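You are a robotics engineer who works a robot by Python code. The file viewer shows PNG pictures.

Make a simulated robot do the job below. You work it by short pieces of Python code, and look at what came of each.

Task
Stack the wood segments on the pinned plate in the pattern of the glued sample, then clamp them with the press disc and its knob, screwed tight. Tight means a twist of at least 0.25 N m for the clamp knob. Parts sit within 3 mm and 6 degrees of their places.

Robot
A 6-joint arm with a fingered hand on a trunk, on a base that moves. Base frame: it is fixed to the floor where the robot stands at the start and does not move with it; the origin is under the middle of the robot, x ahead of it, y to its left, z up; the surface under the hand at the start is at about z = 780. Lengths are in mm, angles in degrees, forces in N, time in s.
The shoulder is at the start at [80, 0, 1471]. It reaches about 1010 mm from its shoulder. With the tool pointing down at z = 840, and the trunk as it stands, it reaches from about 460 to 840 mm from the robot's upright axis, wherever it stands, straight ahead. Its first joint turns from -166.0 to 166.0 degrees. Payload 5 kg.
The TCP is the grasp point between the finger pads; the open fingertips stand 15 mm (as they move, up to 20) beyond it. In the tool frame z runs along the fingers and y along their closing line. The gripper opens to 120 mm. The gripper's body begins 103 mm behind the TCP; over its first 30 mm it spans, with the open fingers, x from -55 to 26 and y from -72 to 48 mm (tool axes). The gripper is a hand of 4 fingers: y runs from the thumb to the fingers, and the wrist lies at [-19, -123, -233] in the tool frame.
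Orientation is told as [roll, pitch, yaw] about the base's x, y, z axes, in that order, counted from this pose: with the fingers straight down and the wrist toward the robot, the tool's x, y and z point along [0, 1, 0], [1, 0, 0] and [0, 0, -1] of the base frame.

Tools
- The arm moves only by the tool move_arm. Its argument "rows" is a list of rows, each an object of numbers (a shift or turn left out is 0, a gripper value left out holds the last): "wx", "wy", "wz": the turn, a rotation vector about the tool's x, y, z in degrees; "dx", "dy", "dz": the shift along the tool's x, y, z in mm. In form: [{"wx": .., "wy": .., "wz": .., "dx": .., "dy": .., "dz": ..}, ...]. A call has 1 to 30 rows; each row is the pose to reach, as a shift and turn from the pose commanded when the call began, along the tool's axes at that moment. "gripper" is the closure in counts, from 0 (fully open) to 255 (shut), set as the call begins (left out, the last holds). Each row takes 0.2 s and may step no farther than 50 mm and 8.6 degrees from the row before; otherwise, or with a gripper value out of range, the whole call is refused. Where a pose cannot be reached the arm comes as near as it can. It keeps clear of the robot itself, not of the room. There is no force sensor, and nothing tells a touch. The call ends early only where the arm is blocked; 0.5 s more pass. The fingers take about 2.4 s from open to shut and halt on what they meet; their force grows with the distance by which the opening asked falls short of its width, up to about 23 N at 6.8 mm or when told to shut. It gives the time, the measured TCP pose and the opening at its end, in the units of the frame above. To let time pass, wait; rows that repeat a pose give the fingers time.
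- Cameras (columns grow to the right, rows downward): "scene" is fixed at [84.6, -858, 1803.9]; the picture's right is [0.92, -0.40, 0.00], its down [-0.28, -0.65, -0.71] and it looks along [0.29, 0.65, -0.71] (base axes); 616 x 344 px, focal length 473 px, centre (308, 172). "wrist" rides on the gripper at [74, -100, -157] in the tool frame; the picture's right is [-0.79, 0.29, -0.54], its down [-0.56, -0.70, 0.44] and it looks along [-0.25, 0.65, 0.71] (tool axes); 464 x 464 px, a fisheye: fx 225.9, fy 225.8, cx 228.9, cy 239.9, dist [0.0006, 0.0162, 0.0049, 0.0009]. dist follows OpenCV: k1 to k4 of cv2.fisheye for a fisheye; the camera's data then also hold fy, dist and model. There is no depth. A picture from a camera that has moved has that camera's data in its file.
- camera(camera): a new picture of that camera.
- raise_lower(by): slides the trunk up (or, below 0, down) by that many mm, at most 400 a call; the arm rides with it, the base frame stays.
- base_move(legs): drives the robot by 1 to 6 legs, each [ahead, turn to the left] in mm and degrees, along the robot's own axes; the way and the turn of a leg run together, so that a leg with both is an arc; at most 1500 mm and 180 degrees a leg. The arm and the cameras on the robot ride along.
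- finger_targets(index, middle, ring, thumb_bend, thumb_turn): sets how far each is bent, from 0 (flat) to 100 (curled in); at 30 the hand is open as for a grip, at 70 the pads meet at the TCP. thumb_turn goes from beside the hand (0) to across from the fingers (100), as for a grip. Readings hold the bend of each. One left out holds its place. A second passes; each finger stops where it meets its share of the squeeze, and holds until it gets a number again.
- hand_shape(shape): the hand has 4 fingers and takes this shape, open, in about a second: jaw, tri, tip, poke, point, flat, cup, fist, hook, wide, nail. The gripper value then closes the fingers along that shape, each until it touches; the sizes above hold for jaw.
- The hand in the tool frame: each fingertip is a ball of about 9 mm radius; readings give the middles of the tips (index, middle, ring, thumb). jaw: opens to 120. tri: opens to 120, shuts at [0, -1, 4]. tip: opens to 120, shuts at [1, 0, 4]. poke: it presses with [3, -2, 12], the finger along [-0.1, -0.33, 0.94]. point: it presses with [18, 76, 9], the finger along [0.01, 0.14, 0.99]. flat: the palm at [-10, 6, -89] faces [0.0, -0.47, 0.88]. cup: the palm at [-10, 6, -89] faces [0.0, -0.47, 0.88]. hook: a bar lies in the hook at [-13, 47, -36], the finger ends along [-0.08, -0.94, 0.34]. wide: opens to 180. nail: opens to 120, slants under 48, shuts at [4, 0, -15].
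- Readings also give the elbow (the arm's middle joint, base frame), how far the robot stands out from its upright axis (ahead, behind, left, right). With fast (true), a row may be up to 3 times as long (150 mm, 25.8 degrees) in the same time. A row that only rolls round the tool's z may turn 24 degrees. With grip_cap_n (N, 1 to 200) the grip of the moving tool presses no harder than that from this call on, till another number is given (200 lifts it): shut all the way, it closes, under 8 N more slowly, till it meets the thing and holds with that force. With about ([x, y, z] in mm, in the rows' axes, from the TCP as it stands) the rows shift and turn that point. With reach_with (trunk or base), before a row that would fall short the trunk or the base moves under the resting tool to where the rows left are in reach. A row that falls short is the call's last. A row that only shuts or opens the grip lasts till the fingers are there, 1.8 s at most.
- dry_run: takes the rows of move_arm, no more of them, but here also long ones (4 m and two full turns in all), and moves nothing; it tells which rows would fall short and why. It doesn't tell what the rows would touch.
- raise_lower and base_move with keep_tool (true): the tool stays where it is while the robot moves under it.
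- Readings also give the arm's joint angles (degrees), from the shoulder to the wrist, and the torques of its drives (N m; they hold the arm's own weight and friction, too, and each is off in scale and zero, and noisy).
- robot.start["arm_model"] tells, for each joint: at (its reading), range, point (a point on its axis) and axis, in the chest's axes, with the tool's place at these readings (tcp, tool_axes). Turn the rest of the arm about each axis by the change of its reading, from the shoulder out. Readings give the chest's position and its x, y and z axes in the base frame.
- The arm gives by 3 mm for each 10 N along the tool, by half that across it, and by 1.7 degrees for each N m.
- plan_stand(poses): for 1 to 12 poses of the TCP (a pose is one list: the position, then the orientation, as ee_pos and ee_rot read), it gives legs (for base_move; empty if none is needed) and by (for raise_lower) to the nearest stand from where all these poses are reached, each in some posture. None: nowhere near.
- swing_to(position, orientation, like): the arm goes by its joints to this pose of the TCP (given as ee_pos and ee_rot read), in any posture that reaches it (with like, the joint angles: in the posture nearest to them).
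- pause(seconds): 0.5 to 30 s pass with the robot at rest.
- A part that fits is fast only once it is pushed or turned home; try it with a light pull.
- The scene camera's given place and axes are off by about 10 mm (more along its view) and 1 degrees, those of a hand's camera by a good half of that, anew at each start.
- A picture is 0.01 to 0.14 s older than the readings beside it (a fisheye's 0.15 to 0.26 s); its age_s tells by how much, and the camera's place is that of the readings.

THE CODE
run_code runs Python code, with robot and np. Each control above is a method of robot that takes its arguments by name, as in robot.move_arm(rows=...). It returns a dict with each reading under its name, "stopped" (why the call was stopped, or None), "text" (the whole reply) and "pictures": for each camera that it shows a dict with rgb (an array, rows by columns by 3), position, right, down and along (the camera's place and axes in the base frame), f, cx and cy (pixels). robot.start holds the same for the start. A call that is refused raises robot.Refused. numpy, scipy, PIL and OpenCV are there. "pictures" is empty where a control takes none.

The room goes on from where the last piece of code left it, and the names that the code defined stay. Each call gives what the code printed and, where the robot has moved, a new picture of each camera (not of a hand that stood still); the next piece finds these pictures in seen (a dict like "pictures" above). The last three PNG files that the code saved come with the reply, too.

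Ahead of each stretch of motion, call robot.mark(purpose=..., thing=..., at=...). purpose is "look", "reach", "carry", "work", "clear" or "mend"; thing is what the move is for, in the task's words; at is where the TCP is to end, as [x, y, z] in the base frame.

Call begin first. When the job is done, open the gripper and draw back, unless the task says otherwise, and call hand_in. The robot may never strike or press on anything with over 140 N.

Request:
begin()

```text
The code runs in /workdir/runs/start0.
time_s: 0.0
ee_pos: [712.2, 56.6, 1075.4]
ee_rot: [0.0, 0.0, -0.1]
opening: 119.3
shape: jaw
bend: [30.0, 30.0, 30.0, 30.0, 97.0]
fingertips: [[8.1, 67.8, 3.8], [-13.4, 69.1, 5.3], [-36.6, 69.1, -1.0], [-0.3, -69.4, 2.0]]
joint angles: [-4.3, 27.3, 0.0, 101.3, -2.6, -91.7, 3.4]
joint torques: [2.39, 21.69, -0.19, 8.3, 0.49, 1.42, -0.08]
elbow: [300.9, 14.8, 1127.2]
trunk travel left (down, up): [-750.0, 90.0]
robot x, y, heading: [-2.3, -0.5, 0.0]
stands out: [804.0, 296.0, 338.0, 338.0]
chest position: [0.7, 0.7, 1469.6]
chest axes: [[1.0, 0.0, -0.0001], [0.0, 1.0, 0.0], [0.0001, 0.0, 1.0]]
at 0 s; pictures: scene, wrist
```

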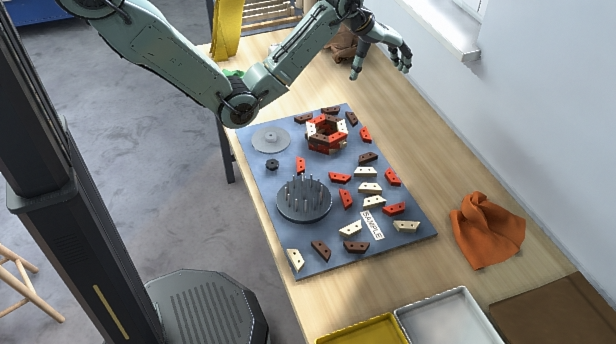

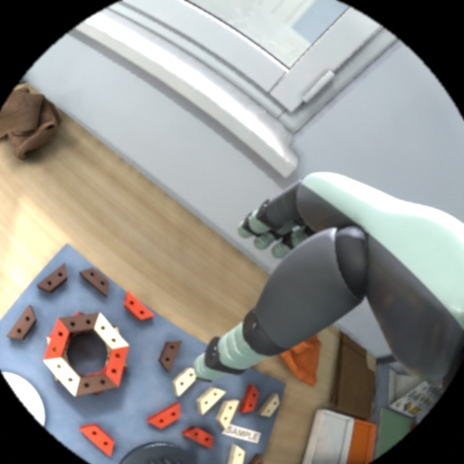

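```python
import numpy as np, cv2, os
from PIL import Image
print(robot.start.keys())
for k,v in robot.start.items():
    if k!='pictures': print(k, v)
for n,p in robot.start['pictures'].items():
    print(n,{k:(v if k!='rgb' else v.shape) for k,v in p.items()})
def up(img,box,s,fn):
    x0,y0,x1,y1=box
    c=img[y0:y1,x0:x1]
    c=cv2.resize(c,None,fx=s,fy=s,interpolation=cv2.INTER_CUBIC)
    Image.fromarray(c).save(fn)
S0=robot.start['pictures']['scene'];W0=robot.start['pictures']['wrist']
up(S0['rgb'],(225,90,450,290),5,'s.png')
up(W0['rgb'],(0,230,300,464),4,'w.png')
print(os.getcwd(),os.listdir('.'))
```

```text
dict_keys(['stopped', 'text', 'time_s', 'ee_pos', 'ee_rot', 'opening', 'shape', 'bend', 'fingertips', 'joint angles', 'joint torques', 'elbow', 'trunk travel left (down, up)', 'robot x, y, heading', 'stands out', 'chest position', 'chest axes', 'pictures', 'arm_model'])
stopped None
text time_s: 0.0
ee_pos: [712.2, 56.6, 1075.4]
ee_rot: [0.0, 0.0, -0.1]
opening: 119.3
shape: jaw
bend: [30.0, 30.0, 30.0, 30.0, 97.0]
fingertips: [[8.1, 67.8, 3.8], [-13.4, 69.1, 5.3], [-36.6, 69.1, -1.0], [-0.3, -69.4, 2.0]]
joint angles: [-4.3, 27.3, 0.0, 101.3, -2.6, -91.7, 3.4]
joint torques: [2.39, 21.69, -0.19, 8.3, 0.49, 1.42, -0.08]
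elbow: [300.9, 14.8, 1127.2]
trunk travel left (down, up): [-750.0, 90.0]
robot x, y, heading: [-2.3, -0.5, 0.0]
stands out: [804.0, 296.0, 338.0, 338.0]
chest position: [0.7, 0.7, 1469.6]
chest axes: [[1.0, 0.0, -0.0001], [0.0, 1.0, 0.0], [0.0001, 0.0, 1.0]]
time_s 0.0
ee_pos [712.2, 56.6, 1075.4]
ee_rot [0.0, 0.0, -0.1]
opening 119.3
shape jaw
bend [30.0, 30.0, 30.0, 30.0, 97.0]
fingertips [[8.1, 67.8, 3.8], [-13.4, 69.1, 5.3], [-36.6, 69.1, -1.0], [-0.3, -69.4, 2.0]]
joint angles [-4.3, 27.3, 0.0, 101.3, -2.6, -91.7, 3.4]
joint torques [2.39, 21.69, -0.19, 8.3, 0.49, 1.42, -0.08]
elbow [300.9, 14.8, 1127.2]
trunk travel left (down, up) [-750.0, 90.0]
robot x, y, heading [-2.3, -0.5, 0.0]
stands out [804.0, 296.0, 338.0, 338.0]
chest position [0.7, 0.7, 1469.6]
chest axes [[1.0, 0.0, -0.0001], [0.0, 1.0, 0.0], [0.0001, 0.0, 1.0]]
arm_model {'at': [-4.31, 27.29, 0.0, 101.34, -2.58, -91.71, 3.36], 'range': [[-164.0, 164.0], [-66.0, 124.0], [0.0, 0.0], [2.0, 147.0], [-164.0, 164.0], [-115.0, 115.0], [-172.0, 172.0]], 'point': [[79.8, 0.0, 105.1], [79.9, 0.0, 0.1], [135.7, 4.2, -108.5], [300.3, 16.6, -344.0], [409.1, 24.8, -306.3], [589.2, 38.3, -162.0], [631.3, 38.3, -217.9]], 'axis': [[0.0001, 0.0, -1.0], [0.0751, -0.9972, 0.0], [0.0, 0.0, 0.0], [0.0751, -0.9972, 0.0], [0.779, 0.0586, 0.6243], [0.047, -0.9983, 0.0352], [0.6019, 0.0002, -0.7986]], 'slides': [False, False, False, False, False, False, False], 'tcp': [712.1, 57.8, -395.0], 'tool_axes': [[-0.0001, 1.0, 0.0001], [1.0, 0.0001, 0.0], [0.0, 0.0001, -1.0]]}
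scene {'position': array([  84.6, -858. , 1803.9]), 'right': array([ 0.9151, -0.4031,  0.    ]), 'down': array([-0.285 , -0.647 , -0.7073]), 'along': array([ 0.2851,  0.6472, -0.707 ]), 'f': 472.6, 'cx': 308.0, 'cy': 172.0, 'age_s': 0.11, 'rgb': (344, 616, 3)}
wrist {'position': array([ 611.9,  131.2, 1233. ]), 'right': array([ 0.289 , -0.7891,  0.542 ]), 'down': array([-0.6998, -0.5605, -0.4429]), 'along': array([ 0.6533, -0.2513, -0.7142]), 'f': 225.9, 'cx': 228.9, 'cy': 239.9, 'fy': 225.8, 'dist': array([0.0006, 0.0162, 0.0049, 0.0009]), 'model': 'fisheye', 'age_s': 0.194, 'rgb': (464, 464, 3)}
/workdir/runs/start0 ['now.json', '.link', '.new', '.mark', 's.png', 'w.png', '.shown', 'printed.txt', 'pics']
at 0 s; pictures: s.png, w.png
```

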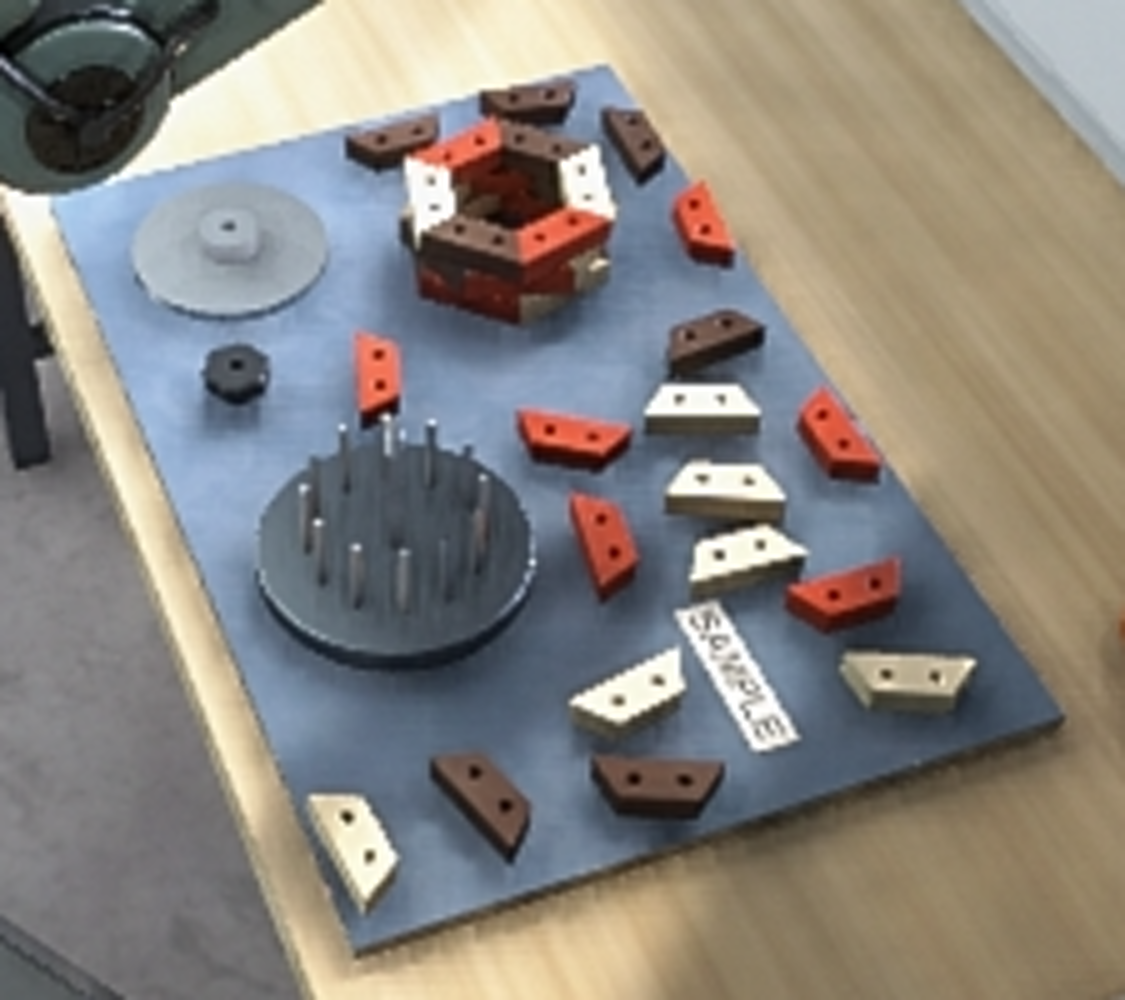

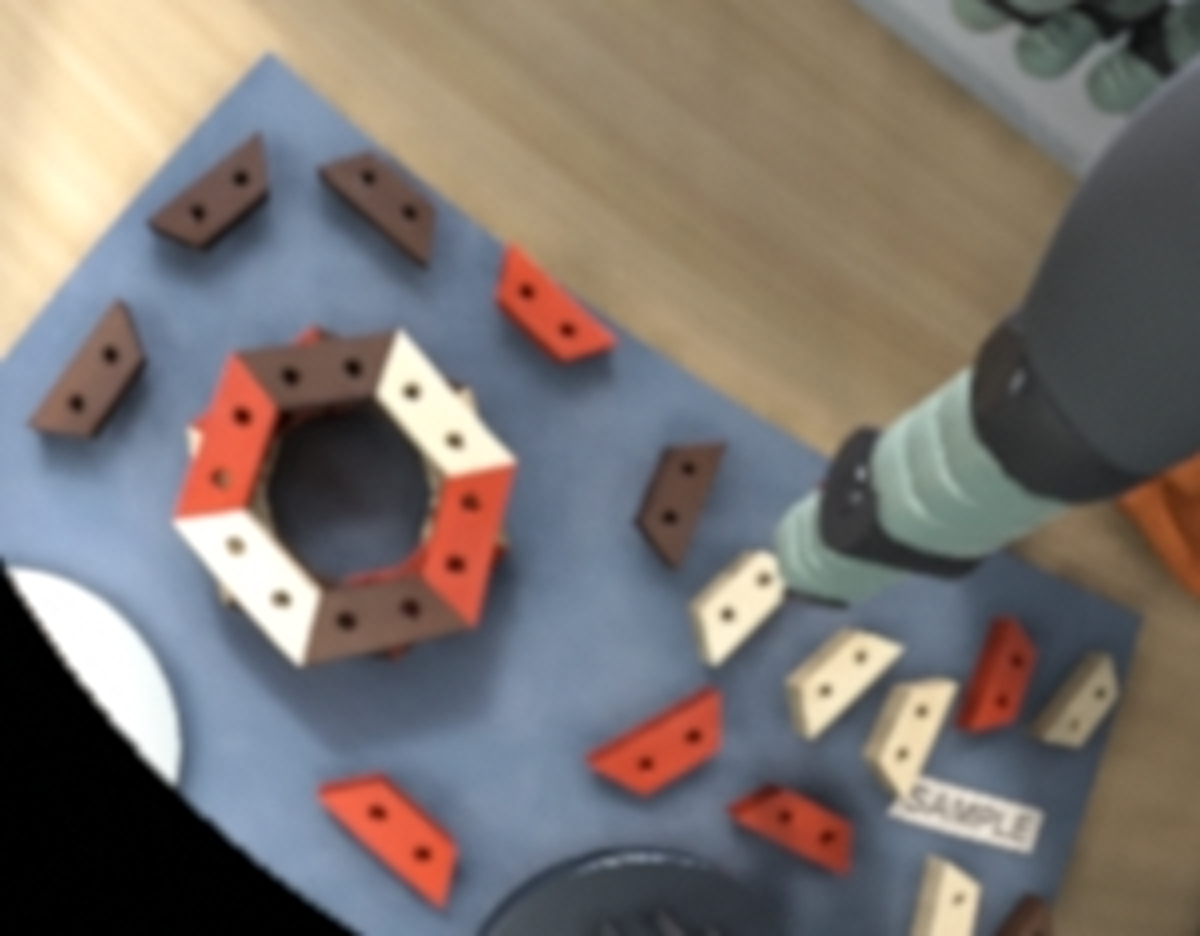

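```python
import time
ims=[]
for i in range(6):
    r=robot.camera(camera='scene'); ims.append(r['pictures']['scene']['rgb'].astype(float))
print(r.keys(), r['text'])
print([np.abs(ims[i]-ims[0]).mean() for i in range(6)], np.abs(ims[0]-S0['rgb']).mean())
Savg=np.mean(ims,0)
def up(img,box,s,fn,gamma=1.0,interp=cv2.INTER_CUBIC):
    x0,y0,x1,y1=box
    c=img[y0:y1,x0:x1].astype(np.float32)
    c=cv2.resize(c,None,fx=s,fy=s,interpolation=interp)
    c=255*(np.clip(c,0,255)/255)**gamma
    Image.fromarray(c.astype(np.uint8)).save(fn)
up(Savg,(295,105,360,165),16,'s.png',0.7)
up(Savg,(245,120,345,230),10,'p.png',0.7)
print(os.listdir('pics'))
```

```text
dict_keys(['stopped', 'text', 'taken', 'pictures']) taken
[np.float64(0.0), np.float64(0.8005795077016007), np.float64(0.7984637697573744), np.float64(0.8020188387194201), np.float64(0.7992990536595188), np.float64(0.7994988296587133)] 0.8028462574247458
['001_scene.png', '000_scene.png', '006_scene.png', '002_scene.png', '007_scene.png', '000_wrist.json', '000_scene.json', '001_wrist.json', '005_scene.png', '001_wrist.png', '005_scene.json', '003_scene.json', '003_scene.png', '000_wrist.png', '006_scene.json', '007_scene.json', '004_scene.json', '002_scene.json', '004_scene.png', '001_scene.json']
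at 0 s; pictures: s.png, p.png
```

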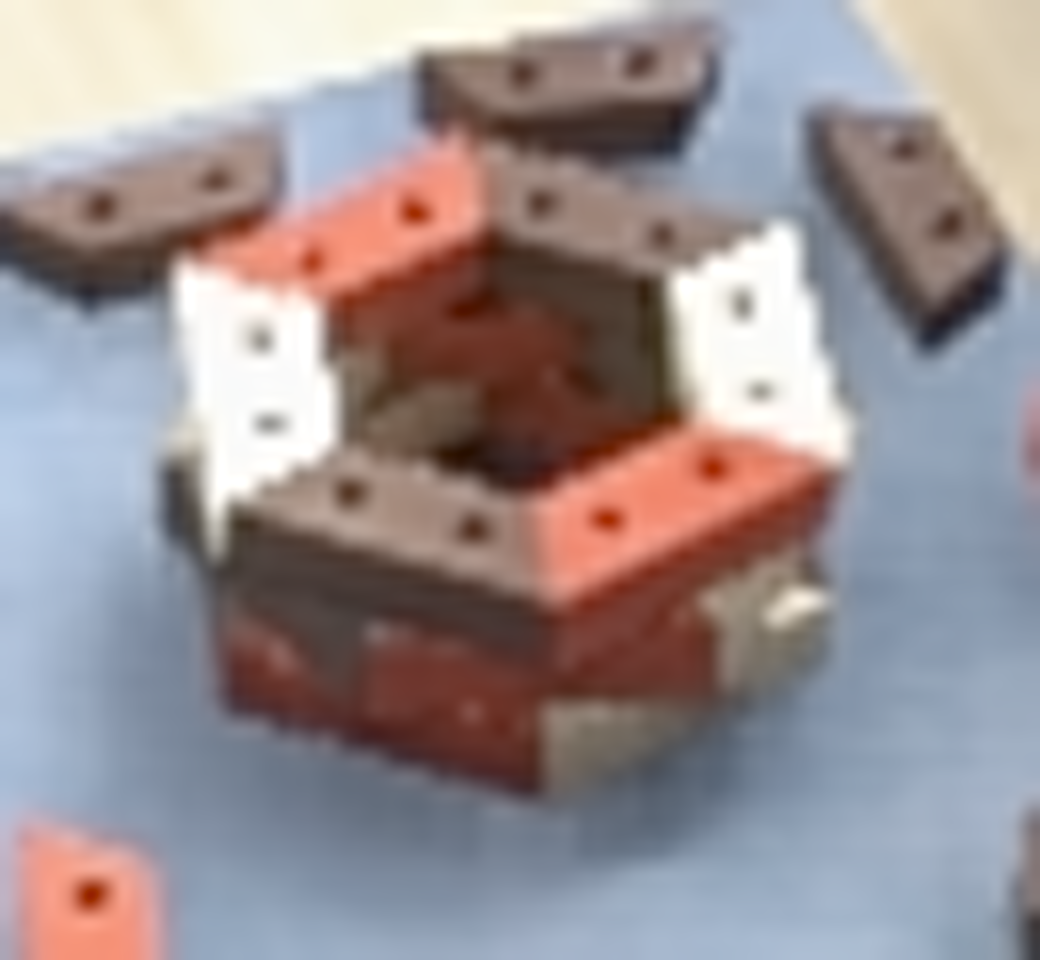

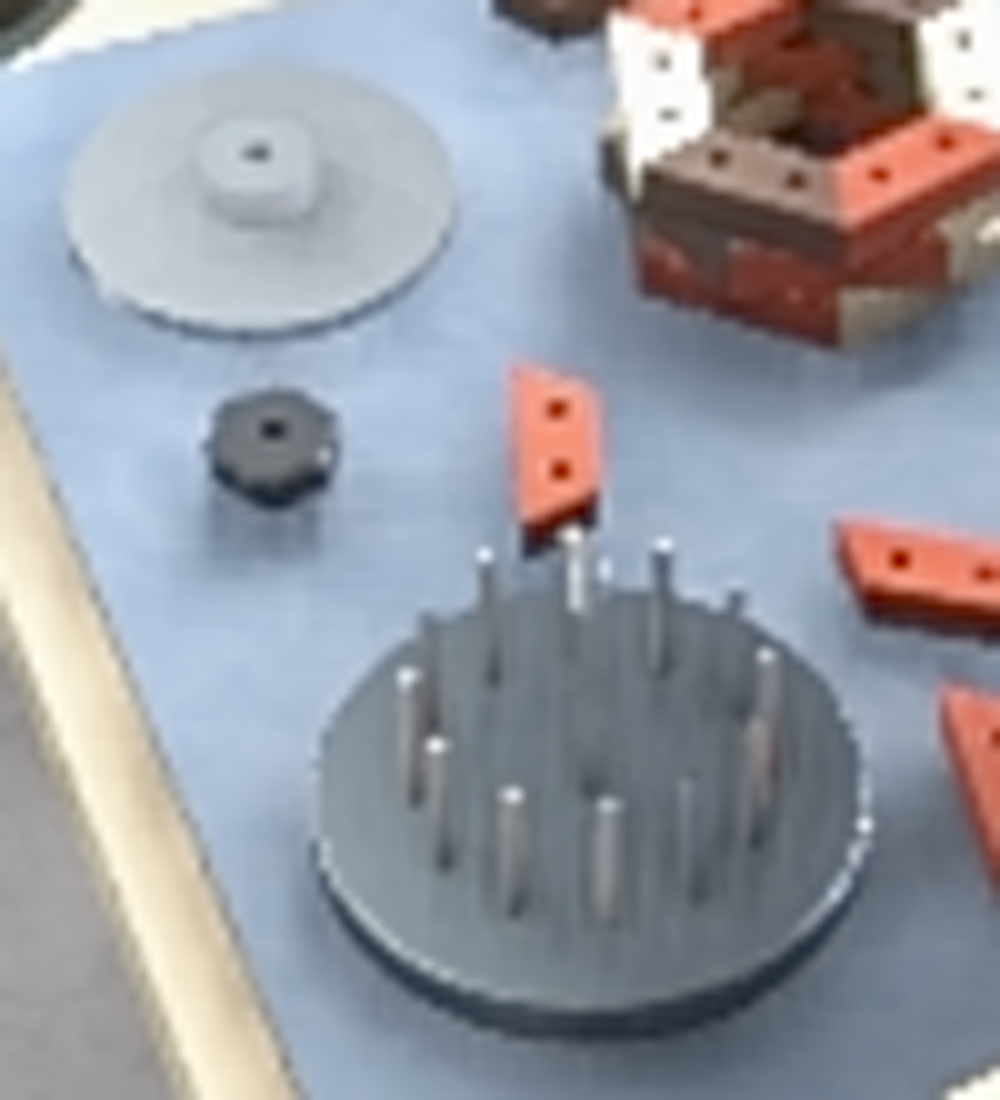

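```python
lib = r'''
import numpy as np, cv2
from PIL import Image, ImageDraw
from scipy.spatial.transform import Rotation as Rot
from scipy.optimize import least_squares
R0=np.array([[0,1,0],[1,0,0],[0,0,-1.]]).T
def rpy2R(rpy): return Rot.from_euler('xyz',rpy,degrees=True).as_matrix()@R0
def R2rpy(R): return Rot.from_matrix(R@R0.T).as_euler('xyz',degrees=True)
def rv(v): return Rot.from_rotvec(np.radians(v)).as_matrix()
def Rz(a): return rv([0,0,a])
def camR(p):
    M=np.array([p['right'],p['down'],p['along']],float).T
    u,s,vt=np.linalg.svd(M); return u@vt
def proj(p,X,R=None,t=None):
    R=camR(p) if R is None else R; t=np.array(p['position']) if t is None else t
    X=np.asarray(X,float); Xc=(X-t)@R
    if p.get('model')=='fisheye':
        r=np.hypot(Xc[...,0],Xc[...,1]); th=np.arctan2(r,Xc[...,2]); k=p['dist']
        td=th*(1+k[0]*th**2+k[1]*th**4+k[2]*th**6+k[3]*th**8); s=td/np.maximum(r,1e-9)
        return np.stack([p['f']*Xc[...,0]*s+p['cx'],p['fy']*Xc[...,1]*s+p['cy']],-1)
    return np.stack([p['f']*Xc[...,0]/Xc[...,2]+p['cx'],p['f']*Xc[...,1]/Xc[...,2]+p['cy']],-1)
def rayc(p,uv):
    uv=np.asarray(uv,float)
    if p.get('model')=='fisheye':
        x=(uv[...,0]-p['cx'])/p['f']; y=(uv[...,1]-p['cy'])/p['fy']; td=np.hypot(x,y); th=td.copy(); k=p['dist']
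        for i in range(15):
            f=th*(1+k[0]*th**2+k[1]*th**4+k[2]*th**6+k[3]*th**8)-td
            df=1+3*k[0]*th**2+5*k[1]*th**4+7*k[2]*th**6+9*k[3]*th**8
            th=th-f/df
        s=np.sin(th)/np.maximum(td,1e-9)
        return np.stack([x*s,y*s,np.cos(th)],-1)
    d=np.stack([(uv[...,0]-p['cx'])/p['f'],(uv[...,1]-p['cy'])/p['f'],np.ones(uv.shape[:-1])],-1)
    return d/np.linalg.norm(d,axis=-1,keepdims=True)
def ray(p,uv): return rayc(p,uv)@camR(p).T
def onz(p,uv,z):
    d=ray(p,uv); o=np.array(p['position'],float)
    return o+d*((z-o[2])/d[...,2])[...,None]
def tri(obs):
    A=np.zeros((3,3)); b=np.zeros(3)
    for p,uv in obs:
        d=ray(p,uv); M=np.eye(3)-np.outer(d,d); A+=M; b+=M@np.array(p['position'])
    X=np.linalg.solve(A,b)
    return X,[np.round(proj(p,X)-uv,2) for p,uv in obs]
def ortho(p,z,xr,yr,s,img=None):
    # top view: picture up = +x, picture left = +y ; s px per mm
    img=p['rgb'] if img is None else img
    xs=xr[1]-(np.arange(int((xr[1]-xr[0])*s))+.5)/s; ys=yr[1]-(np.arange(int((yr[1]-yr[0])*s))+.5)/s
    Y,X=np.meshgrid(ys,xs); uv=proj(p,np.stack([X,Y,np.full_like(X,z)],-1)).astype(np.float32)
    return cv2.remap(img.astype(np.float32),uv[...,0],uv[...,1],cv2.INTER_CUBIC)
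def sv(img,fn,gamma=1.0):
    Image.fromarray((255*(np.clip(img,0,255)/255.)**gamma).astype(np.uint8)).save(fn)
'''
open('lib.py','w').write(lib); exec(lib)
wims=[robot.camera(camera='wrist')['pictures']['wrist'] for i in range(6)]
W0=dict(wims[0]); W0['rgb']=np.mean([w['rgb'] for w in wims],0)
S0=dict(S0); S0['rgb']=Savg
def s5(u,v): return np.array([225+(u+.5)/5-.5,90+(v+.5)/5-.5])
def w4(u,v): return np.array([(u+.5)/4-.5,230+(v+.5)/4-.5])
pairs={'b1a':((381,139),(77,403)),'b1b':((417,131),(110,355)),'b2a':((513,98),(198,213)),'b2b':((550,94),(240,178)),
'b3a':((632,121),(368,177)),'b3b':((647,145),(409,212)),'r1a':((694,205),(526,291)),'r1b':((708,229),(567,330)),
'b4a':((725,323),(689,468)),'b4b':((689,335),(670,516)),'r2a':((378,355),(378,812)),'r2b':((380,385),(423,854)),
'r3a':((550,430),(646,763)),'r3b':((593,437),(693,736)),'c1a':((679,400),(727,613)),'c1b':((722,399),(763,579)),
'c2a':((703,479),(824,691)),'c2b':((749,481),(860,656)),'c3a':((722,555),(902,753)),'c3b':((760,545),(922,710)),
's1':((448,156),(220,478)),'s2':((479,141),(241,415)),'s3':((520,139),(291,375)),'s4':((557,148),(352,368)),'s5':((582,170),(411,391)),'s6':((588,196),(455,440)),
's7':((573,221),(470,502)),'s8':((540,237),(455,565)),'s9':((498,240),(410,608)),'s10':((459,229),(347,621)),'s11':((435,207),(281,598)),'s12':((430,181),(235,545))}
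for k,(a,b) in pairs.items():
    X,e=tri([(S0,s5(*a)),(W0,w4(*b))]); print(k,X.round(1),e)
sv(ortho(S0,800,(430,830),(-330,280),2),'o1.png')
sv(ortho(W0,800,(430,830),(-330,280),2),'o2.png')
```

```text
b1a [562.3 255.5 839. ] [array([3.59, 1.12]), array([-7.09,  2.42])]
b1b [586.4 253.7 840.4] [array([3.39, 0.85]), array([-6.47,  2.4 ])]
b2a [654.5 252.8 849.6] [array([3.18, 0.19]), array([-5.55,  2.69])]
b2b [677.1 245.7 851.9] [array([ 2.94, -0.06]), array([-4.95,  2.71])]
b3a [711.6 199.8 852.9] [array([ 2.36, -0.43]), array([-3.66,  2.62])]
b3b [710.6 177.2 850. ] [array([ 2.27, -0.46]), array([-3.42,  2.57])]
r1a [711.7 117.  845.8] [array([ 2.07, -0.53]), array([-2.89,  2.46])]
r1b [707.5  93.2 845.8] [array([ 1.75, -0.46]), array([-2.39,  2.08])]
b4a [679.5  18.  840.6] [array([ 2.17, -0.55]), array([-2.68,  2.51])]
b4b [655.5  17.4 840.1] [array([ 2.4 , -0.48]), array([-3.  ,  2.73])]
r2a [482.5  77.8 832.2] [array([3.38, 0.78]), array([-5.25,  3.52])]
r2b [473.4  54.7 831.7] [array([3.27, 0.72]), array([-4.87,  3.48])]
r3a [547.7 -16.9 833.2] [array([2.8, 0. ]), array([-3.44,  2.98])]
r3b [567.1 -32.1 834.1] [array([ 2.61, -0.13]), array([-3.09,  2.78])]
c1a [626.1 -25.4 835.6] [array([ 2.43, -0.4 ]), array([-2.85,  2.67])]
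c1b [647.9 -35.3 836.9] [array([ 2.12, -0.46]), array([-2.43,  2.35])]
c2a [608.3 -85.2 833.8] [array([ 2.17, -0.37]), array([-2.29,  2.28])]
c2b [630.7 -97.  834.4] [array([ 2.  , -0.44]), array([-2.05,  2.11])]
c3a [ 590.4 -138.4  832.1] [array([ 1.96, -0.33]), array([-1.88,  1.98])]
c3b [ 613.7 -140.8  832.8] [array([ 2.24, -0.48]), array([-2.13,  2.27])]
s1 [576.  184.9 874.7] [array([3.19, 0.59]), array([-6.09,  3.  ])]
s2 [599.5 189.4 876.5] [array([3.23, 0.41]), array([-6.03,  3.11])]
s3 [622.8 180.4 878.2] [array([3.02, 0.14]), array([-5.39,  3.09])]
s4 [638.3 161.7 880.5] [array([ 2.75, -0.06]), array([-4.71,  3.01])]
s5 [643.7 138.6 878.9] [array([ 2.61, -0.18]), array([-4.29,  2.99])]
s6 [636.4 115.8 878. ] [array([ 2.65, -0.2 ]), array([-4.23,  3.09])]
s7 [618.7 100.4 875.8] [array([ 2.69, -0.12]), array([-4.25,  3.11])]
s8 [594.5  95.2 874.9] [array([2.82, 0.03]), array([-4.51,  3.21])]
s9 [571.3 103.3 873.4] [array([3.06, 0.24]), array([-5.06,  3.4 ])]
s10 [554.8 121.8 872.3] [array([3.31, 0.47]), array([-5.74,  3.54])]
s11 [549.9 146.2 871.8] [array([3.3 , 0.63]), array([-6.03,  3.36])]
s12 [557.5 169.4 872. ] [array([3.41, 0.7 ]), array([-6.44,  3.29])]
at 0 s; pictures: o1.png, o2.png
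```

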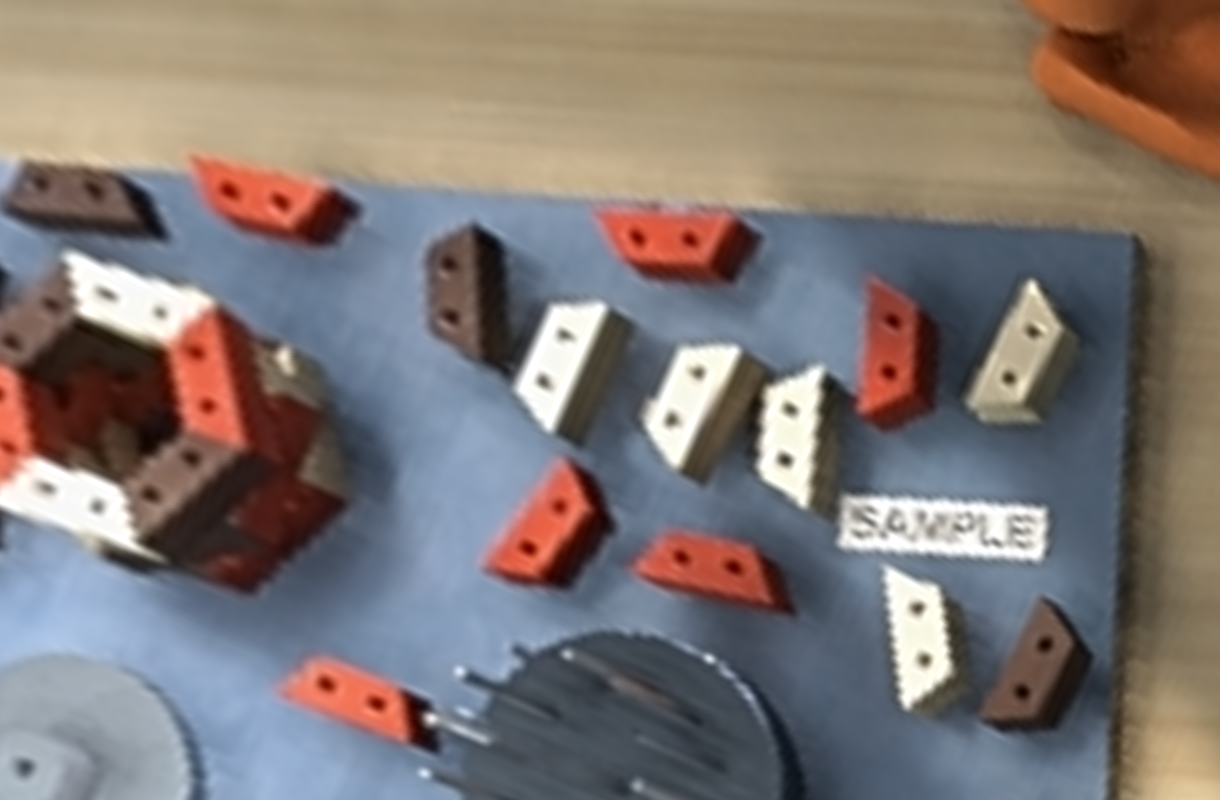

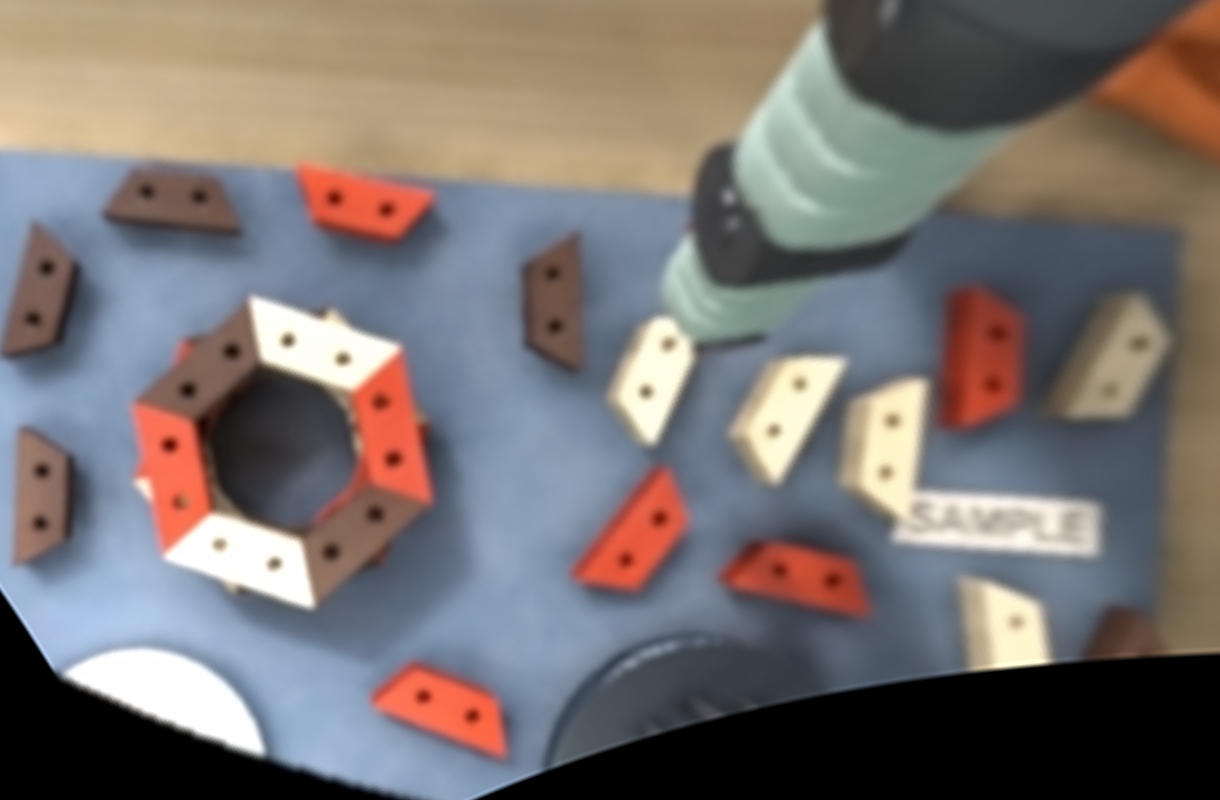

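```python
lib2=r'''
def blob(img,uv,rad=4,sign=-1,ch=None):
    g=img.astype(float)
    g=g.mean(2) if ch is None else g[...,ch]
    u0,v0=uv
    for it in range(2):
        iu,iv=int(round(u0)),int(round(v0)); n=int(np.ceil(rad))+1
        V,U=np.mgrid[iv-n:iv+n+1,iu-n:iu+n+1]
        P=g[iv-n:iv+n+1,iu-n:iu+n+1]
        w=np.clip(rad+.5-np.hypot(U-u0,V-v0),0,1)
        def f(q):
            return (w*(q[2]+q[3]*np.exp(-((U-q[0])**2+(V-q[1])**2)/(2*q[4]**2))-P)).ravel()
        bg=np.median(P[w>0]); 
        s=least_squares(f,[u0,v0,bg,sign*50,rad/2.8],loss='soft_l1',f_scale=5)
        u0,v0=s.x[:2]
    return np.array([u0,v0]),s.x[3],abs(s.x[4])
'''
open('lib.py','a').write(lib2); exec(lib2)
sc_holes={k:s5(*a) for k,(a,b) in pairs.items()}
wr_holes={k:w4(*b) for k,(a,b) in pairs.items()}
extra={'r4a':(821,415),'r4b':(842,444),'r5a':(601,519),'r5b':(614,552),'r6a':(833,595),'r6b':(875,583),'c4a':(886,674),'c4b':(935,677),
'c5a':(618,700),'c5b':(658,681),'b5a':(475,772),'b5b':(506,805),'b6a':(634,778),'b6b':(684,780),'c6a':(347,817),'c6b':(370,856)}
for k,a in extra.items(): sc_holes[k]=s5(*a)
for k,b in {'r5a':(784,818),'r5b':(827,837),'r6a':(1002,700),'r6b':(1017,661),'c4a':(1074,724),'c4b':(1099,692)}.items(): wr_holes[k]=w4(*b)
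oS={};oW={}
for k,uv in sc_holes.items():
    c,a,s=blob(S0['rgb'],uv,2.0,ch=0); oS[k]=c if np.linalg.norm(c-uv)<0.8 else uv
for k,uv in wr_holes.items():
    c,a,s=blob(W0['rgb'],uv,3.5,ch=0); oW[k]=c if np.linalg.norm(c-uv)<1 else uv
segs=sorted({k[:2] for k in oS if k[0]!='s'})
def holes_from(P,d):
    x,y,a=P; u=np.array([np.cos(a),np.sin(a)])
    return np.array([x,y])-u*d/2,np.array([x,y])+u*d/2
def unpack(q):
    cs=q[:6];cw=q[6:12];zs,zt,d=q[12:15];samp=q[15:18];P=q[18:].reshape(-1,3)
    X={}
    for s,p in zip(segs,P):
        a,b=holes_from(p,d); X[s+'a']=np.r_[a,zs]; X[s+'b']=np.r_[b,zs]
    Rr=d/2/np.sin(np.radians(15))
    for i in range(12):
        a=samp[2]-np.radians(30*i); X['s%d'%(i+1)]=np.array([samp[0]+Rr*np.cos(a),samp[1]+Rr*np.sin(a),zt])
    return cs,cw,X
def res(q):
    cs,cw,X=unpack(q); r=[]
    for p,c,o,sg in((S0,cs,oS,.25),(W0,cw,oW,.25)):
        R=rv(c[3:])@camR(p); t=p['position']+c[:3]
        for k,uv in o.items(): r+=list((proj(p,X[k],R,t)-uv)/sg)
    r+=list(cs[:3]/10)+list(cs[3:]/.8)+list(cw[:3]/5)+list(cw[3:]/.5)
    return np.array(r)
P0=[]
for s in segs:
    a=onz(S0,oS[s+'a'],820);b=onz(S0,oS[s+'b'],820); P0+=[*(a+b)[:2]/2,np.arctan2(*(b-a)[1::-1])]
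q0=np.r_[np.zeros(12),820,860,25,600,140,np.radians(115),P0]
so=least_squares(res,q0); q=so.x
print(so.cost,len(so.fun),q[:18].round(2))
cov=np.linalg.inv(so.jac.T@so.jac); print(np.sqrt(np.diag(cov))[:18].round(2))
for s,p in zip(segs,q[18:].reshape(-1,3)): print(s,p[:2].round(1),np.degrees(p[2]).round(1))
def corr(p,c):
    p=dict(p); R=rv(c[3:])@camR(p); p['position']=p['position']+c[:3]; p['right'],p['down'],p['along']=R.T; return p
Sc=corr(S0,q[:6]);Wc=corr(W0,q[6:12])
sv(ortho(Sc,q[12],(300,780),(-330,320),2),'o1.png')
```

```text
22.68625629834201 184 [ 3.9900e+00 -1.8000e-01  3.3200e+00 -7.9000e-01  3.8000e-01 -5.8000e-01
 -1.0000e+00  4.0000e-02 -8.3000e-01  3.0000e-02  3.6000e-01  5.0000e-02
  8.1659e+02  8.5272e+02  2.5400e+01  6.0155e+02  1.3854e+02  2.0300e+00]
[7.74 8.84 6.69 0.14 0.18 0.35 4.74 4.86 4.64 0.17 0.29 0.35 6.62 6.37
 0.24 5.05 5.   0.01]
b1 [578.9 254.2] -1.9
b2 [676.6 255. ] -14.7
b3 [724.4 191. ] -96.5
b4 [673.8   8.8] -177.7
b5 [ 408.6 -239.3] -78.1
b6 [ 489.3 -269.7] -26.2
c1 [640.9 -41. ] -24.8
c2 [ 622.2 -103.3] -28.2
c3 [ 603.6 -152.6] -5.8
c4 [ 641.9 -265.5] -29.6
c5 [ 506.2 -214.8] 6.4
c6 [ 336.5 -238.3] -87.7
r1 [719.3 101.3] -102.4
r2 [478.5  59. ] -111.5
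r3 [558.9 -34.3] -38.9
r4 [698.3 -94.6] -92.6
r5 [ 541.4 -112.9] -99.9
r6 [ 646.  -203.2] -5.5
at 0 s; pictures: o1.png
```

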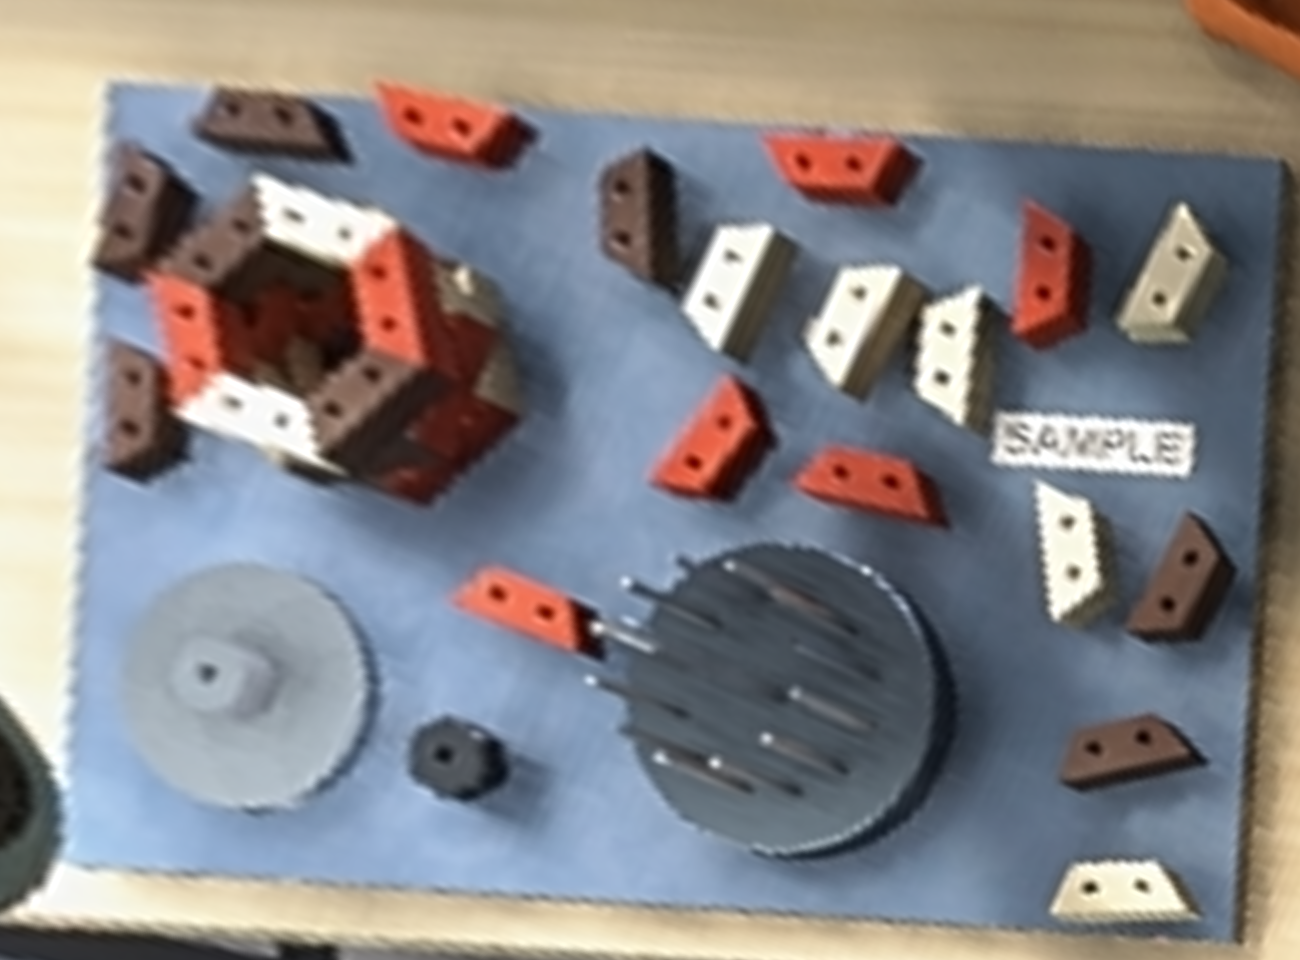

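```python
AM=robot.start['arm_model']
lib3=r'''
JI=[0,1,3,4,5,6]
q_at=np.array(AM['at'])[JI]; q_rng=np.array(AM['range'])[JI]; J_pt=np.array(AM['point'])[JI]; J_ax=np.array(AM['axis'])[JI]
J_ax=J_ax/np.linalg.norm(J_ax,axis=1,keepdims=True)
T_p=np.array(AM['tcp']); T_R=np.array(AM['tool_axes']).T
def _rod(a,t):
    K=np.array([[0,-a[2],a[1]],[a[2],0,-a[0]],[-a[1],a[0],0]]); return np.eye(3)+np.sin(t)*K+(1-np.cos(t))*K@K
def fk(q,full=False):
    R=np.eye(3); t=np.zeros(3); P=[];A=[]
    for i in range(6):
        P.append(R@J_pt[i]+t); A.append(R@J_ax[i])
        Ri=_rod(J_ax[i],np.radians(q[i]-q_at[i])); t=R@(J_pt[i]-Ri@J_pt[i])+t; R=R@Ri
    if full: return R@T_p+t,R@T_R,np.array(P),np.array(A)
    return R@T_p+t,R@T_R
def ik(p,R,q0=None,n=40):
    q=np.array(q_at if q0 is None else q0,float)
    for it in range(n):
        pp,RR,P,A=fk(q,True); e=np.r_[p-pp,200*Rot.from_matrix(R@RR.T).as_rotvec()]
        if np.linalg.norm(e)<.05: break
        J=np.vstack([np.cross(A,pp-P).T,200*A.T])
        dq=np.degrees(np.linalg.solve(J.T@J+25*np.eye(6),J.T@e)); m=np.abs(dq).max()
        q=q+dq*min(1,20/m)
    return q,np.linalg.norm(e)
def margin(q): return np.minimum(q-q_rng[:,0],q_rng[:,1]-q).min()
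'''
open('lib.py','a').write(lib3); exec(lib3)
def yawrange(p,chest,mg=4):
    out=[]
    q00,e=ik(np.array(p)-chest,Rz(0)@R0)
    ok=[]
    for sgn in(1,-1):
        q=q00.copy()
        for y in range(0,181,10):
            q,e=ik(np.array(p)-chest,Rz(sgn*y)@R0,q)
            if e<.5 and margin(q)>mg: ok.append(sgn*y)
    ok=sorted(set(ok)); 
    if not ok: return None
    runs=[];a=ok[0];b=a
    for y in ok[1:]:
        if y==b+10:b=y
        else: runs.append((a,b));a=b=y
    runs.append((a,b)); return runs
pts={'plateN':(383,-72,830),'plateNh':(383,-72,910),'plateF':(477,-72,830),'knob':(430,-72,900),'b2':(677,255,812),'b3':(724,191,812),'c4':(642,-265,812),'c6':(336,-238,812),'disc':(437,200,820)}
for bx in (0,-80,-160):
  for dz in (0,85,-100):
    ch=np.array([bx,0,1470+dz])
    print(bx,dz,{k:yawrange(p,ch) for k,p in pts.items()})
```

```text
0 0 {'plateN': [(-100, 80)], 'plateNh': [(-80, 60)], 'plateF': [(-110, 90)], 'knob': [(-90, 70)], 'b2': [(-50, 80)], 'b3': [(-50, 60)], 'c4': [(-110, 40)], 'c6': [(-140, 60)], 'disc': [(-70, 140)]}
0 85 {'plateN': [(-130, 120)], 'plateNh': [(-100, 80)], 'plateF': [(-170, 150)], 'knob': [(-110, 90)], 'b2': [(-20, 40)], 'b3': [(0, 20)], 'c4': [(-80, 10)], 'c6': [(-180, 120)], 'disc': [(-130, 180)]}
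0 -100 {'plateN': [(-80, 50)], 'plateNh': [(-60, -60), (20, 30)], 'plateF': [(-80, 60)], 'knob': [(-60, 40)], 'b2': [(-80, 110)], 'b3': [(-80, 90)], 'c4': [(-140, 70)], 'c6': [(-110, 30)], 'disc': [(-40, 110)]}
-80 0 {'plateN': [(-110, 90)], 'plateNh': [(-90, 70)], 'plateF': [(-120, 130)], 'knob': [(-90, 80)], 'b2': [(-10, 40)], 'b3': None, 'c4': [(-80, 10)], 'c6': [(-140, 80)], 'disc': [(-90, 180)]}
-80 85 {'plateN': [(-170, 150)], 'plateNh': [(-110, 90)], 'plateF': [(-140, 110)], 'knob': [(-120, 110)], 'b2': None, 'b3': None, 'c4': None, 'c6': [(-180, 130)], 'disc': [(-100, 130)]}
-80 -100 {'plateN': [(-80, 60)], 'plateNh': [(-60, 40)], 'plateF': [(-90, 80)], 'knob': [(-70, 50)], 'b2': [(-50, 70)], 'b3': [(-40, 50)], 'c4': [(-100, 40)], 'c6': [(-110, 40)], 'disc': [(-60, 110)]}
-160 0 {'plateN': [(-120, 110)], 'plateNh': [(-90, 80)], 'plateF': [(-130, 100)], 'knob': [(-100, 90)], 'b2': None, 'b3': None, 'c4': None, 'c6': [(-150, 130)], 'disc': [(-100, 130)]}
-160 85 {'plateN': [(-150, 120)], 'plateNh': [(-120, 120)], 'plateF': [(-100, 70)], 'knob': [(-160, 120)], 'b2': None, 'b3': None, 'c4': None, 'c6': [(-150, 80)], 'disc': [(-70, 90)]}
-160 -100 {'plateN': [(-90, 70)], 'plateNh': [(-70, 50)], 'plateF': [(-100, 100), (160, 160)], 'knob': [(-70, 60)], 'b2': [(0, 20)], 'b3': None, 'c4': [(-60, 10)], 'c6': [(-110, 60)], 'disc': [(-70, 130)]}
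at 0 s; pictures: none, as the robot has not moved
```

```python
def p10(u,v): return np.array([245+(u+.5)/10-.5,120+(v+.5)/10-.5])
tops=[(485,555),(663,545),(738,597),(765,655),(760,725),(685,780),(610,803),(512,795),(436,745),(408,676),(430,620)]
bases=[(493,680),(660,675),(413,800),(445,865),(513,912),(607,918),(700,900),(757,843)]
def circ(P):
    A=np.c_[2*P,np.ones(len(P))]; s=np.linalg.lstsq(A,(P**2).sum(1),rcond=None)[0]; c=s[:2]; return c,np.sqrt(s[2]+c@c)
rim=[(318,790),(325,860),(400,955),(500,997),(600,1007),(700,992),(800,935),(866,825),(860,750),(800,660),(700,605),(500,605),(380,675)]
for z in(806,810,814):
    P=onz(Sc,np.array([p10(*t) for t in rim]),z)[:,:2]; print('rim',z,circ(P))
    P=onz(Sc,np.array([p10(*t) for t in bases]),z)[:,:2]; c,r=circ(P); print('base',z,c,r,(np.degrees(np.arctan2(*(P-c).T[::-1]))%30).round(0))
for z in(845,850,855,860):
    P=onz(Sc,np.array([p10(*t) for t in tops]),z)[:,:2]; c,r=circ(P); print(z,c,r,(np.degrees(np.arctan2(*(P-c).T[::-1]))%30).round(0))
for z in(880,890,900,910): print('rod',z,onz(Sc,p10(572,535),z))
drim=[(66,205),(100,290),(180,320),(260,326),(350,308),(430,262),(457,200),(420,115),(350,78),(280,68),(180,85),(100,135)]
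for z in(802,806):
    P=onz(Sc,np.array([p10(*t) for t in drim]),z)[:,:2]; print('disc',z,circ(P))
for z in(815,820,825,830): print('hub',z,onz(Sc,p10(257,152),z),'knob',onz(Sc,p10(272,429),z))
print(onz(Sc,np.array([p10(206,445),p10(340,440)]),822))
up(Savg,(300,0,430,100),9,'h.png',0.8)
```

```text
rim 806 (array([435.11677645, -63.16009282]), np.float64(77.03394802573091))
base 806 [435.01438779 -61.95987869] 49.045998957863084 [10. 11. 10. 10. 10. 11. 13. 12.]
rim 810 (array([433.73237342, -66.3362719 ]), np.float64(76.72618904441143))
base 810 [433.63039381 -65.14085275] 48.85005487004998 [10. 11. 10. 10. 10. 11. 13. 12.]
rim 814 (array([432.34797038, -69.51245098]), np.float64(76.4184300630882))
base 814 [432.24639983 -68.32182682] 48.65411078224027 [10. 11. 10. 10. 10. 11. 13. 12.]
845 [439.1626134  -51.93712825] 50.01455566376546 [10. 12.  8. 11. 11.  8. 13. 12. 11. 10. 14.]
850 [437.34094705 -56.1265874 ] 49.75466536563259 [10. 12.  8. 11. 11.  8. 13. 12. 11. 10. 14.]
855 [435.5192807  -60.31604655] 49.494775067505664 [10. 12.  8. 11. 11.  8. 13. 12. 11. 10. 14.]
860 [433.69761435 -64.5055057 ] 49.23488476937235 [10. 12.  8. 11. 11.  8. 13. 12. 11. 10. 14.]
rod 880 [441.97067927 -35.01788791 880.        ]
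rod 890 [438.1595368  -43.89555771 890.        ]
rod 900 [434.34839434 -52.77322752 900.        ]
rod 910 [430.53725187 -61.65089732 910.        ]
disc 802 (array([442.45773765, 212.40257372]), np.float64(62.049429549961985))
disc 806 (array([441.04963222, 208.1425113 ]), np.float64(61.80252176929653))
hub 815 [443.98136778 218.17670549 815.        ] knob [402.96386726  99.85798183 815.        ]
hub 820 [442.1904971  212.75276205 820.        ] knob [401.37969127  95.03026807 820.        ]
hub 825 [440.39962643 207.32881861 825.        ] knob [399.79551528  90.20255431 825.        ]
hub 830 [438.60875575 201.90487517 830.        ] knob [398.21133929  85.37484055 830.        ]
[[380.55065308  94.87688525 822.        ]
 [417.37601508  80.4916924  822.        ]]
at 0 s; pictures: h.png
```

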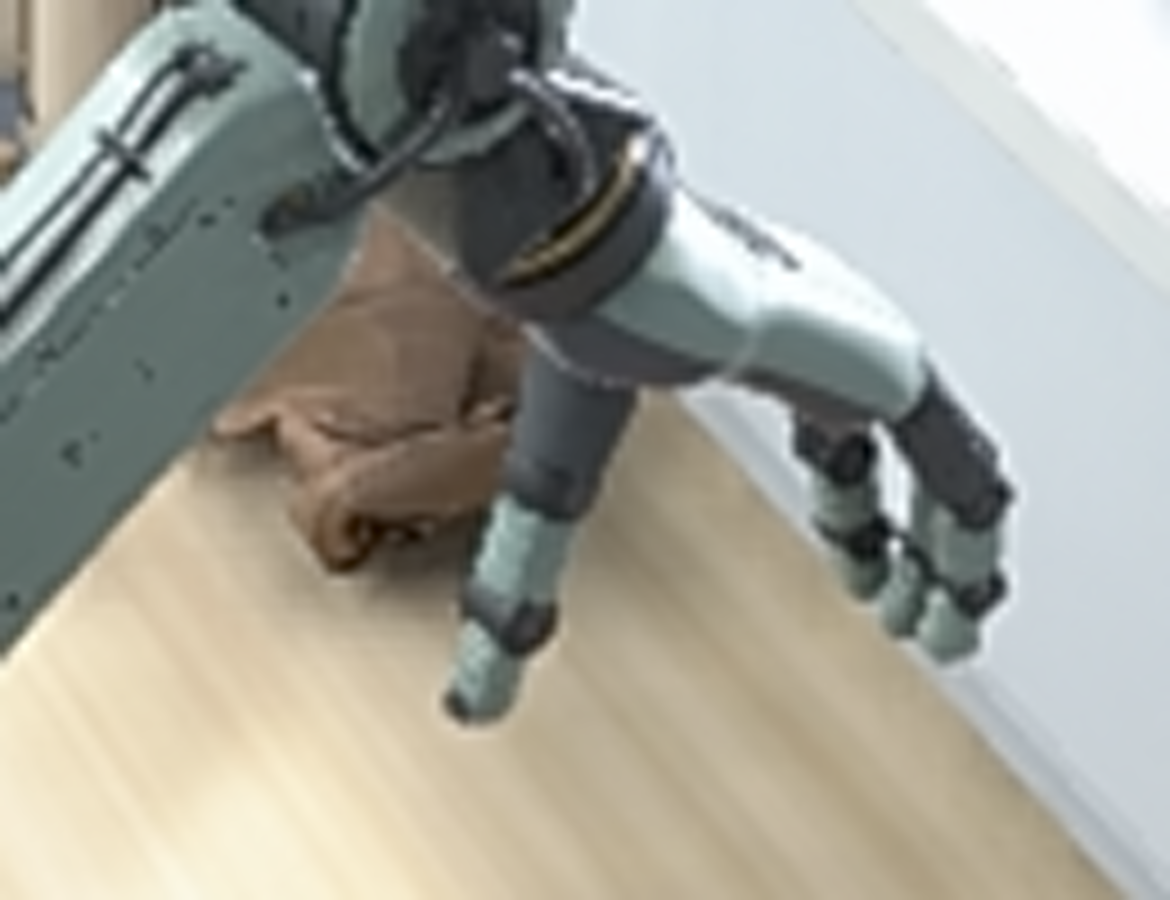

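```python
lib4=r'''
def grip_counts(mm): return int(round(255*(1-mm/120.)))
LOG=[]
class St: pass
ST=St()
def upd(r):
    ST.r=r; ST.p=np.array(r['ee_pos']); ST.R=rpy2R(r['ee_rot']); LOG.append({k:v for k,v in r.items() if k not in('pictures','text')})
def show(r):
    print('t',r['time_s'],'pos',r['ee_pos'],'rot',r['ee_rot'],'cmd',ST.cp.round(1),R2rpy(ST.cR).round(1),'open',r['opening'],'stop',r['stopped'])
    print('   tips',r['fingertips'],'q',r['joint angles'],'chest z',r['chest position'][2])
def rows_from(poses):
    rows=[]
    for p,R in poses:
        d=ST.cR.T@(p-ST.cp); w=np.degrees(Rot.from_matrix(ST.cR.T@R).as_rotvec())
        rows.append(dict(dx=float(d[0]),dy=float(d[1]),dz=float(d[2]),wx=float(w[0]),wy=float(w[1]),wz=float(w[2])))
    return rows
def run(poses,quiet=False,**kw):
    r=None
    for i in range(0,len(poses),30):
        ch=poses[i:i+30]
        r=robot.move_arm(rows=rows_from(ch),**kw); ST.cp,ST.cR=np.array(ch[-1][0],float),ch[-1][1]; upd(r)
        if r['stopped']: print('STOPPED',r['text']); break
    if not quiet: show(r)
    return r
def line(p,R,step=40,dang=8,p0=None,R0_=None,n=None,ease=True):
    p0=ST.cp if p0 is None else p0; Ra=ST.cR if R0_ is None else R0_; p=np.array(p,float)
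    w=Rot.from_matrix(R@Ra.T).as_rotvec(); L=np.linalg.norm(p-p0)
    if n is None: n=max(1,int(np.ceil(max(L/step,np.degrees(np.linalg.norm(w))/dang)))+(1 if ease and L>step else 0))
    s=np.arange(1,n+1)/n
    if ease and n>2:
        v=np.ones(n); v[0]=v[-1]=.5; s=np.cumsum(v)/v.sum()
    return [(p0+(p-p0)*k,Rot.from_rotvec(w*k).as_matrix()@Ra) for k in s]
def yawR(y): return Rz(y)@R0
VIEWS=[]
def snap(tag,n=3,scene=False):
    ps=[robot.camera(camera='wrist')['pictures']['wrist'] for i in range(n)]
    p=dict(ps[-1]); p['rgb']=np.mean([x['rgb'] for x in ps],0).astype(np.float32); p['tag']=tag; p['tp']=ST.p.copy(); p['tR']=ST.R.copy(); p['tips']=np.array(ST.r['fingertips']); p['cp']=ST.cp.copy(); p['cR']=ST.cR.copy()
    p['raw']=[(x['position'],x['along'],x['age_s']) for x in ps]
    VIEWS.append(p); return p
def ssnap(n=3):
    ps=[robot.camera(camera='scene')['pictures']['scene'] for i in range(n)]
    p=dict(Sc); p['rgb']=np.mean([x['rgb'] for x in ps],0).astype(np.float32); return p
'''
open('lib.py','a').write(lib4); exec(lib4)
upd(robot.start); ST.cp=ST.p.copy(); ST.cR=ST.R.copy()
W0.update(tag='start',tp=ST.p.copy(),tR=ST.R.copy(),tips=np.array(ST.r['fingertips']),cp=ST.cp.copy(),cR=ST.cR.copy()); VIEWS.append(W0)
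robot.mark(purpose='reach',thing='red wood segment',at=[541,-113,816])
r=robot.hand_shape(shape='tri'); upd(r); show(r); print(r['bend'])
r=run(line([520,-10,965],yawR(-5)),gripper=grip_counts(42)); print(r['bend'])
V1=snap('way1'); print(V1['raw'])
up(V1['rgb'],(0,0,464,464),2.5,'w.png')
```

```text
t 0.9 pos [712.1, 56.7, 1075.5] rot [0.0, 0.0, -0.1] cmd [ 712.2   56.6 1075.4] [ 0.   0.  -0.1] open 118.6 stop None
   tips [[10.5, 68.6, 4.2], [-12.0, 68.8, 4.0], [-33.2, -8.3, -63.2], [0.5, -70.3, 2.1]] q [-4.3, 27.3, 0.0, 101.4, -2.6, -91.7, 3.4] chest z 1469.6
[31.0, 30.0, 94.0, 30.0, 97.0]
t 2.8 pos [522.8, -9.4, 965.3] rot [0.0, -0.2, -4.9] cmd [520. -10. 965.] [ 0.  0. -5.] open 39.6 stop None
   tips [[11.5, 26.7, 3.8], [-11.9, 27.7, 4.5], [-32.2, -8.7, -66.4], [0.1, -28.3, 3.0]] q [3.3, -4.9, 0.0, 124.9, -1.0, -82.8, 1.4] chest z 1469.6
[58.0, 58.0, 96.0, 57.0, 100.0]
[(array([ 428.6,   72.9, 1123.4]), array([ 0.632 , -0.3079, -0.7112]), 0.197), (array([ 428.6,   72.9, 1123.4]), array([ 0.632 , -0.3079, -0.7112]), 0.197), (array([ 428.6,   72.9, 1123.4]), array([ 0.632 , -0.3079, -0.7112]), 0.197)]
at 3 s; pictures: scene, wrist, w.png
```

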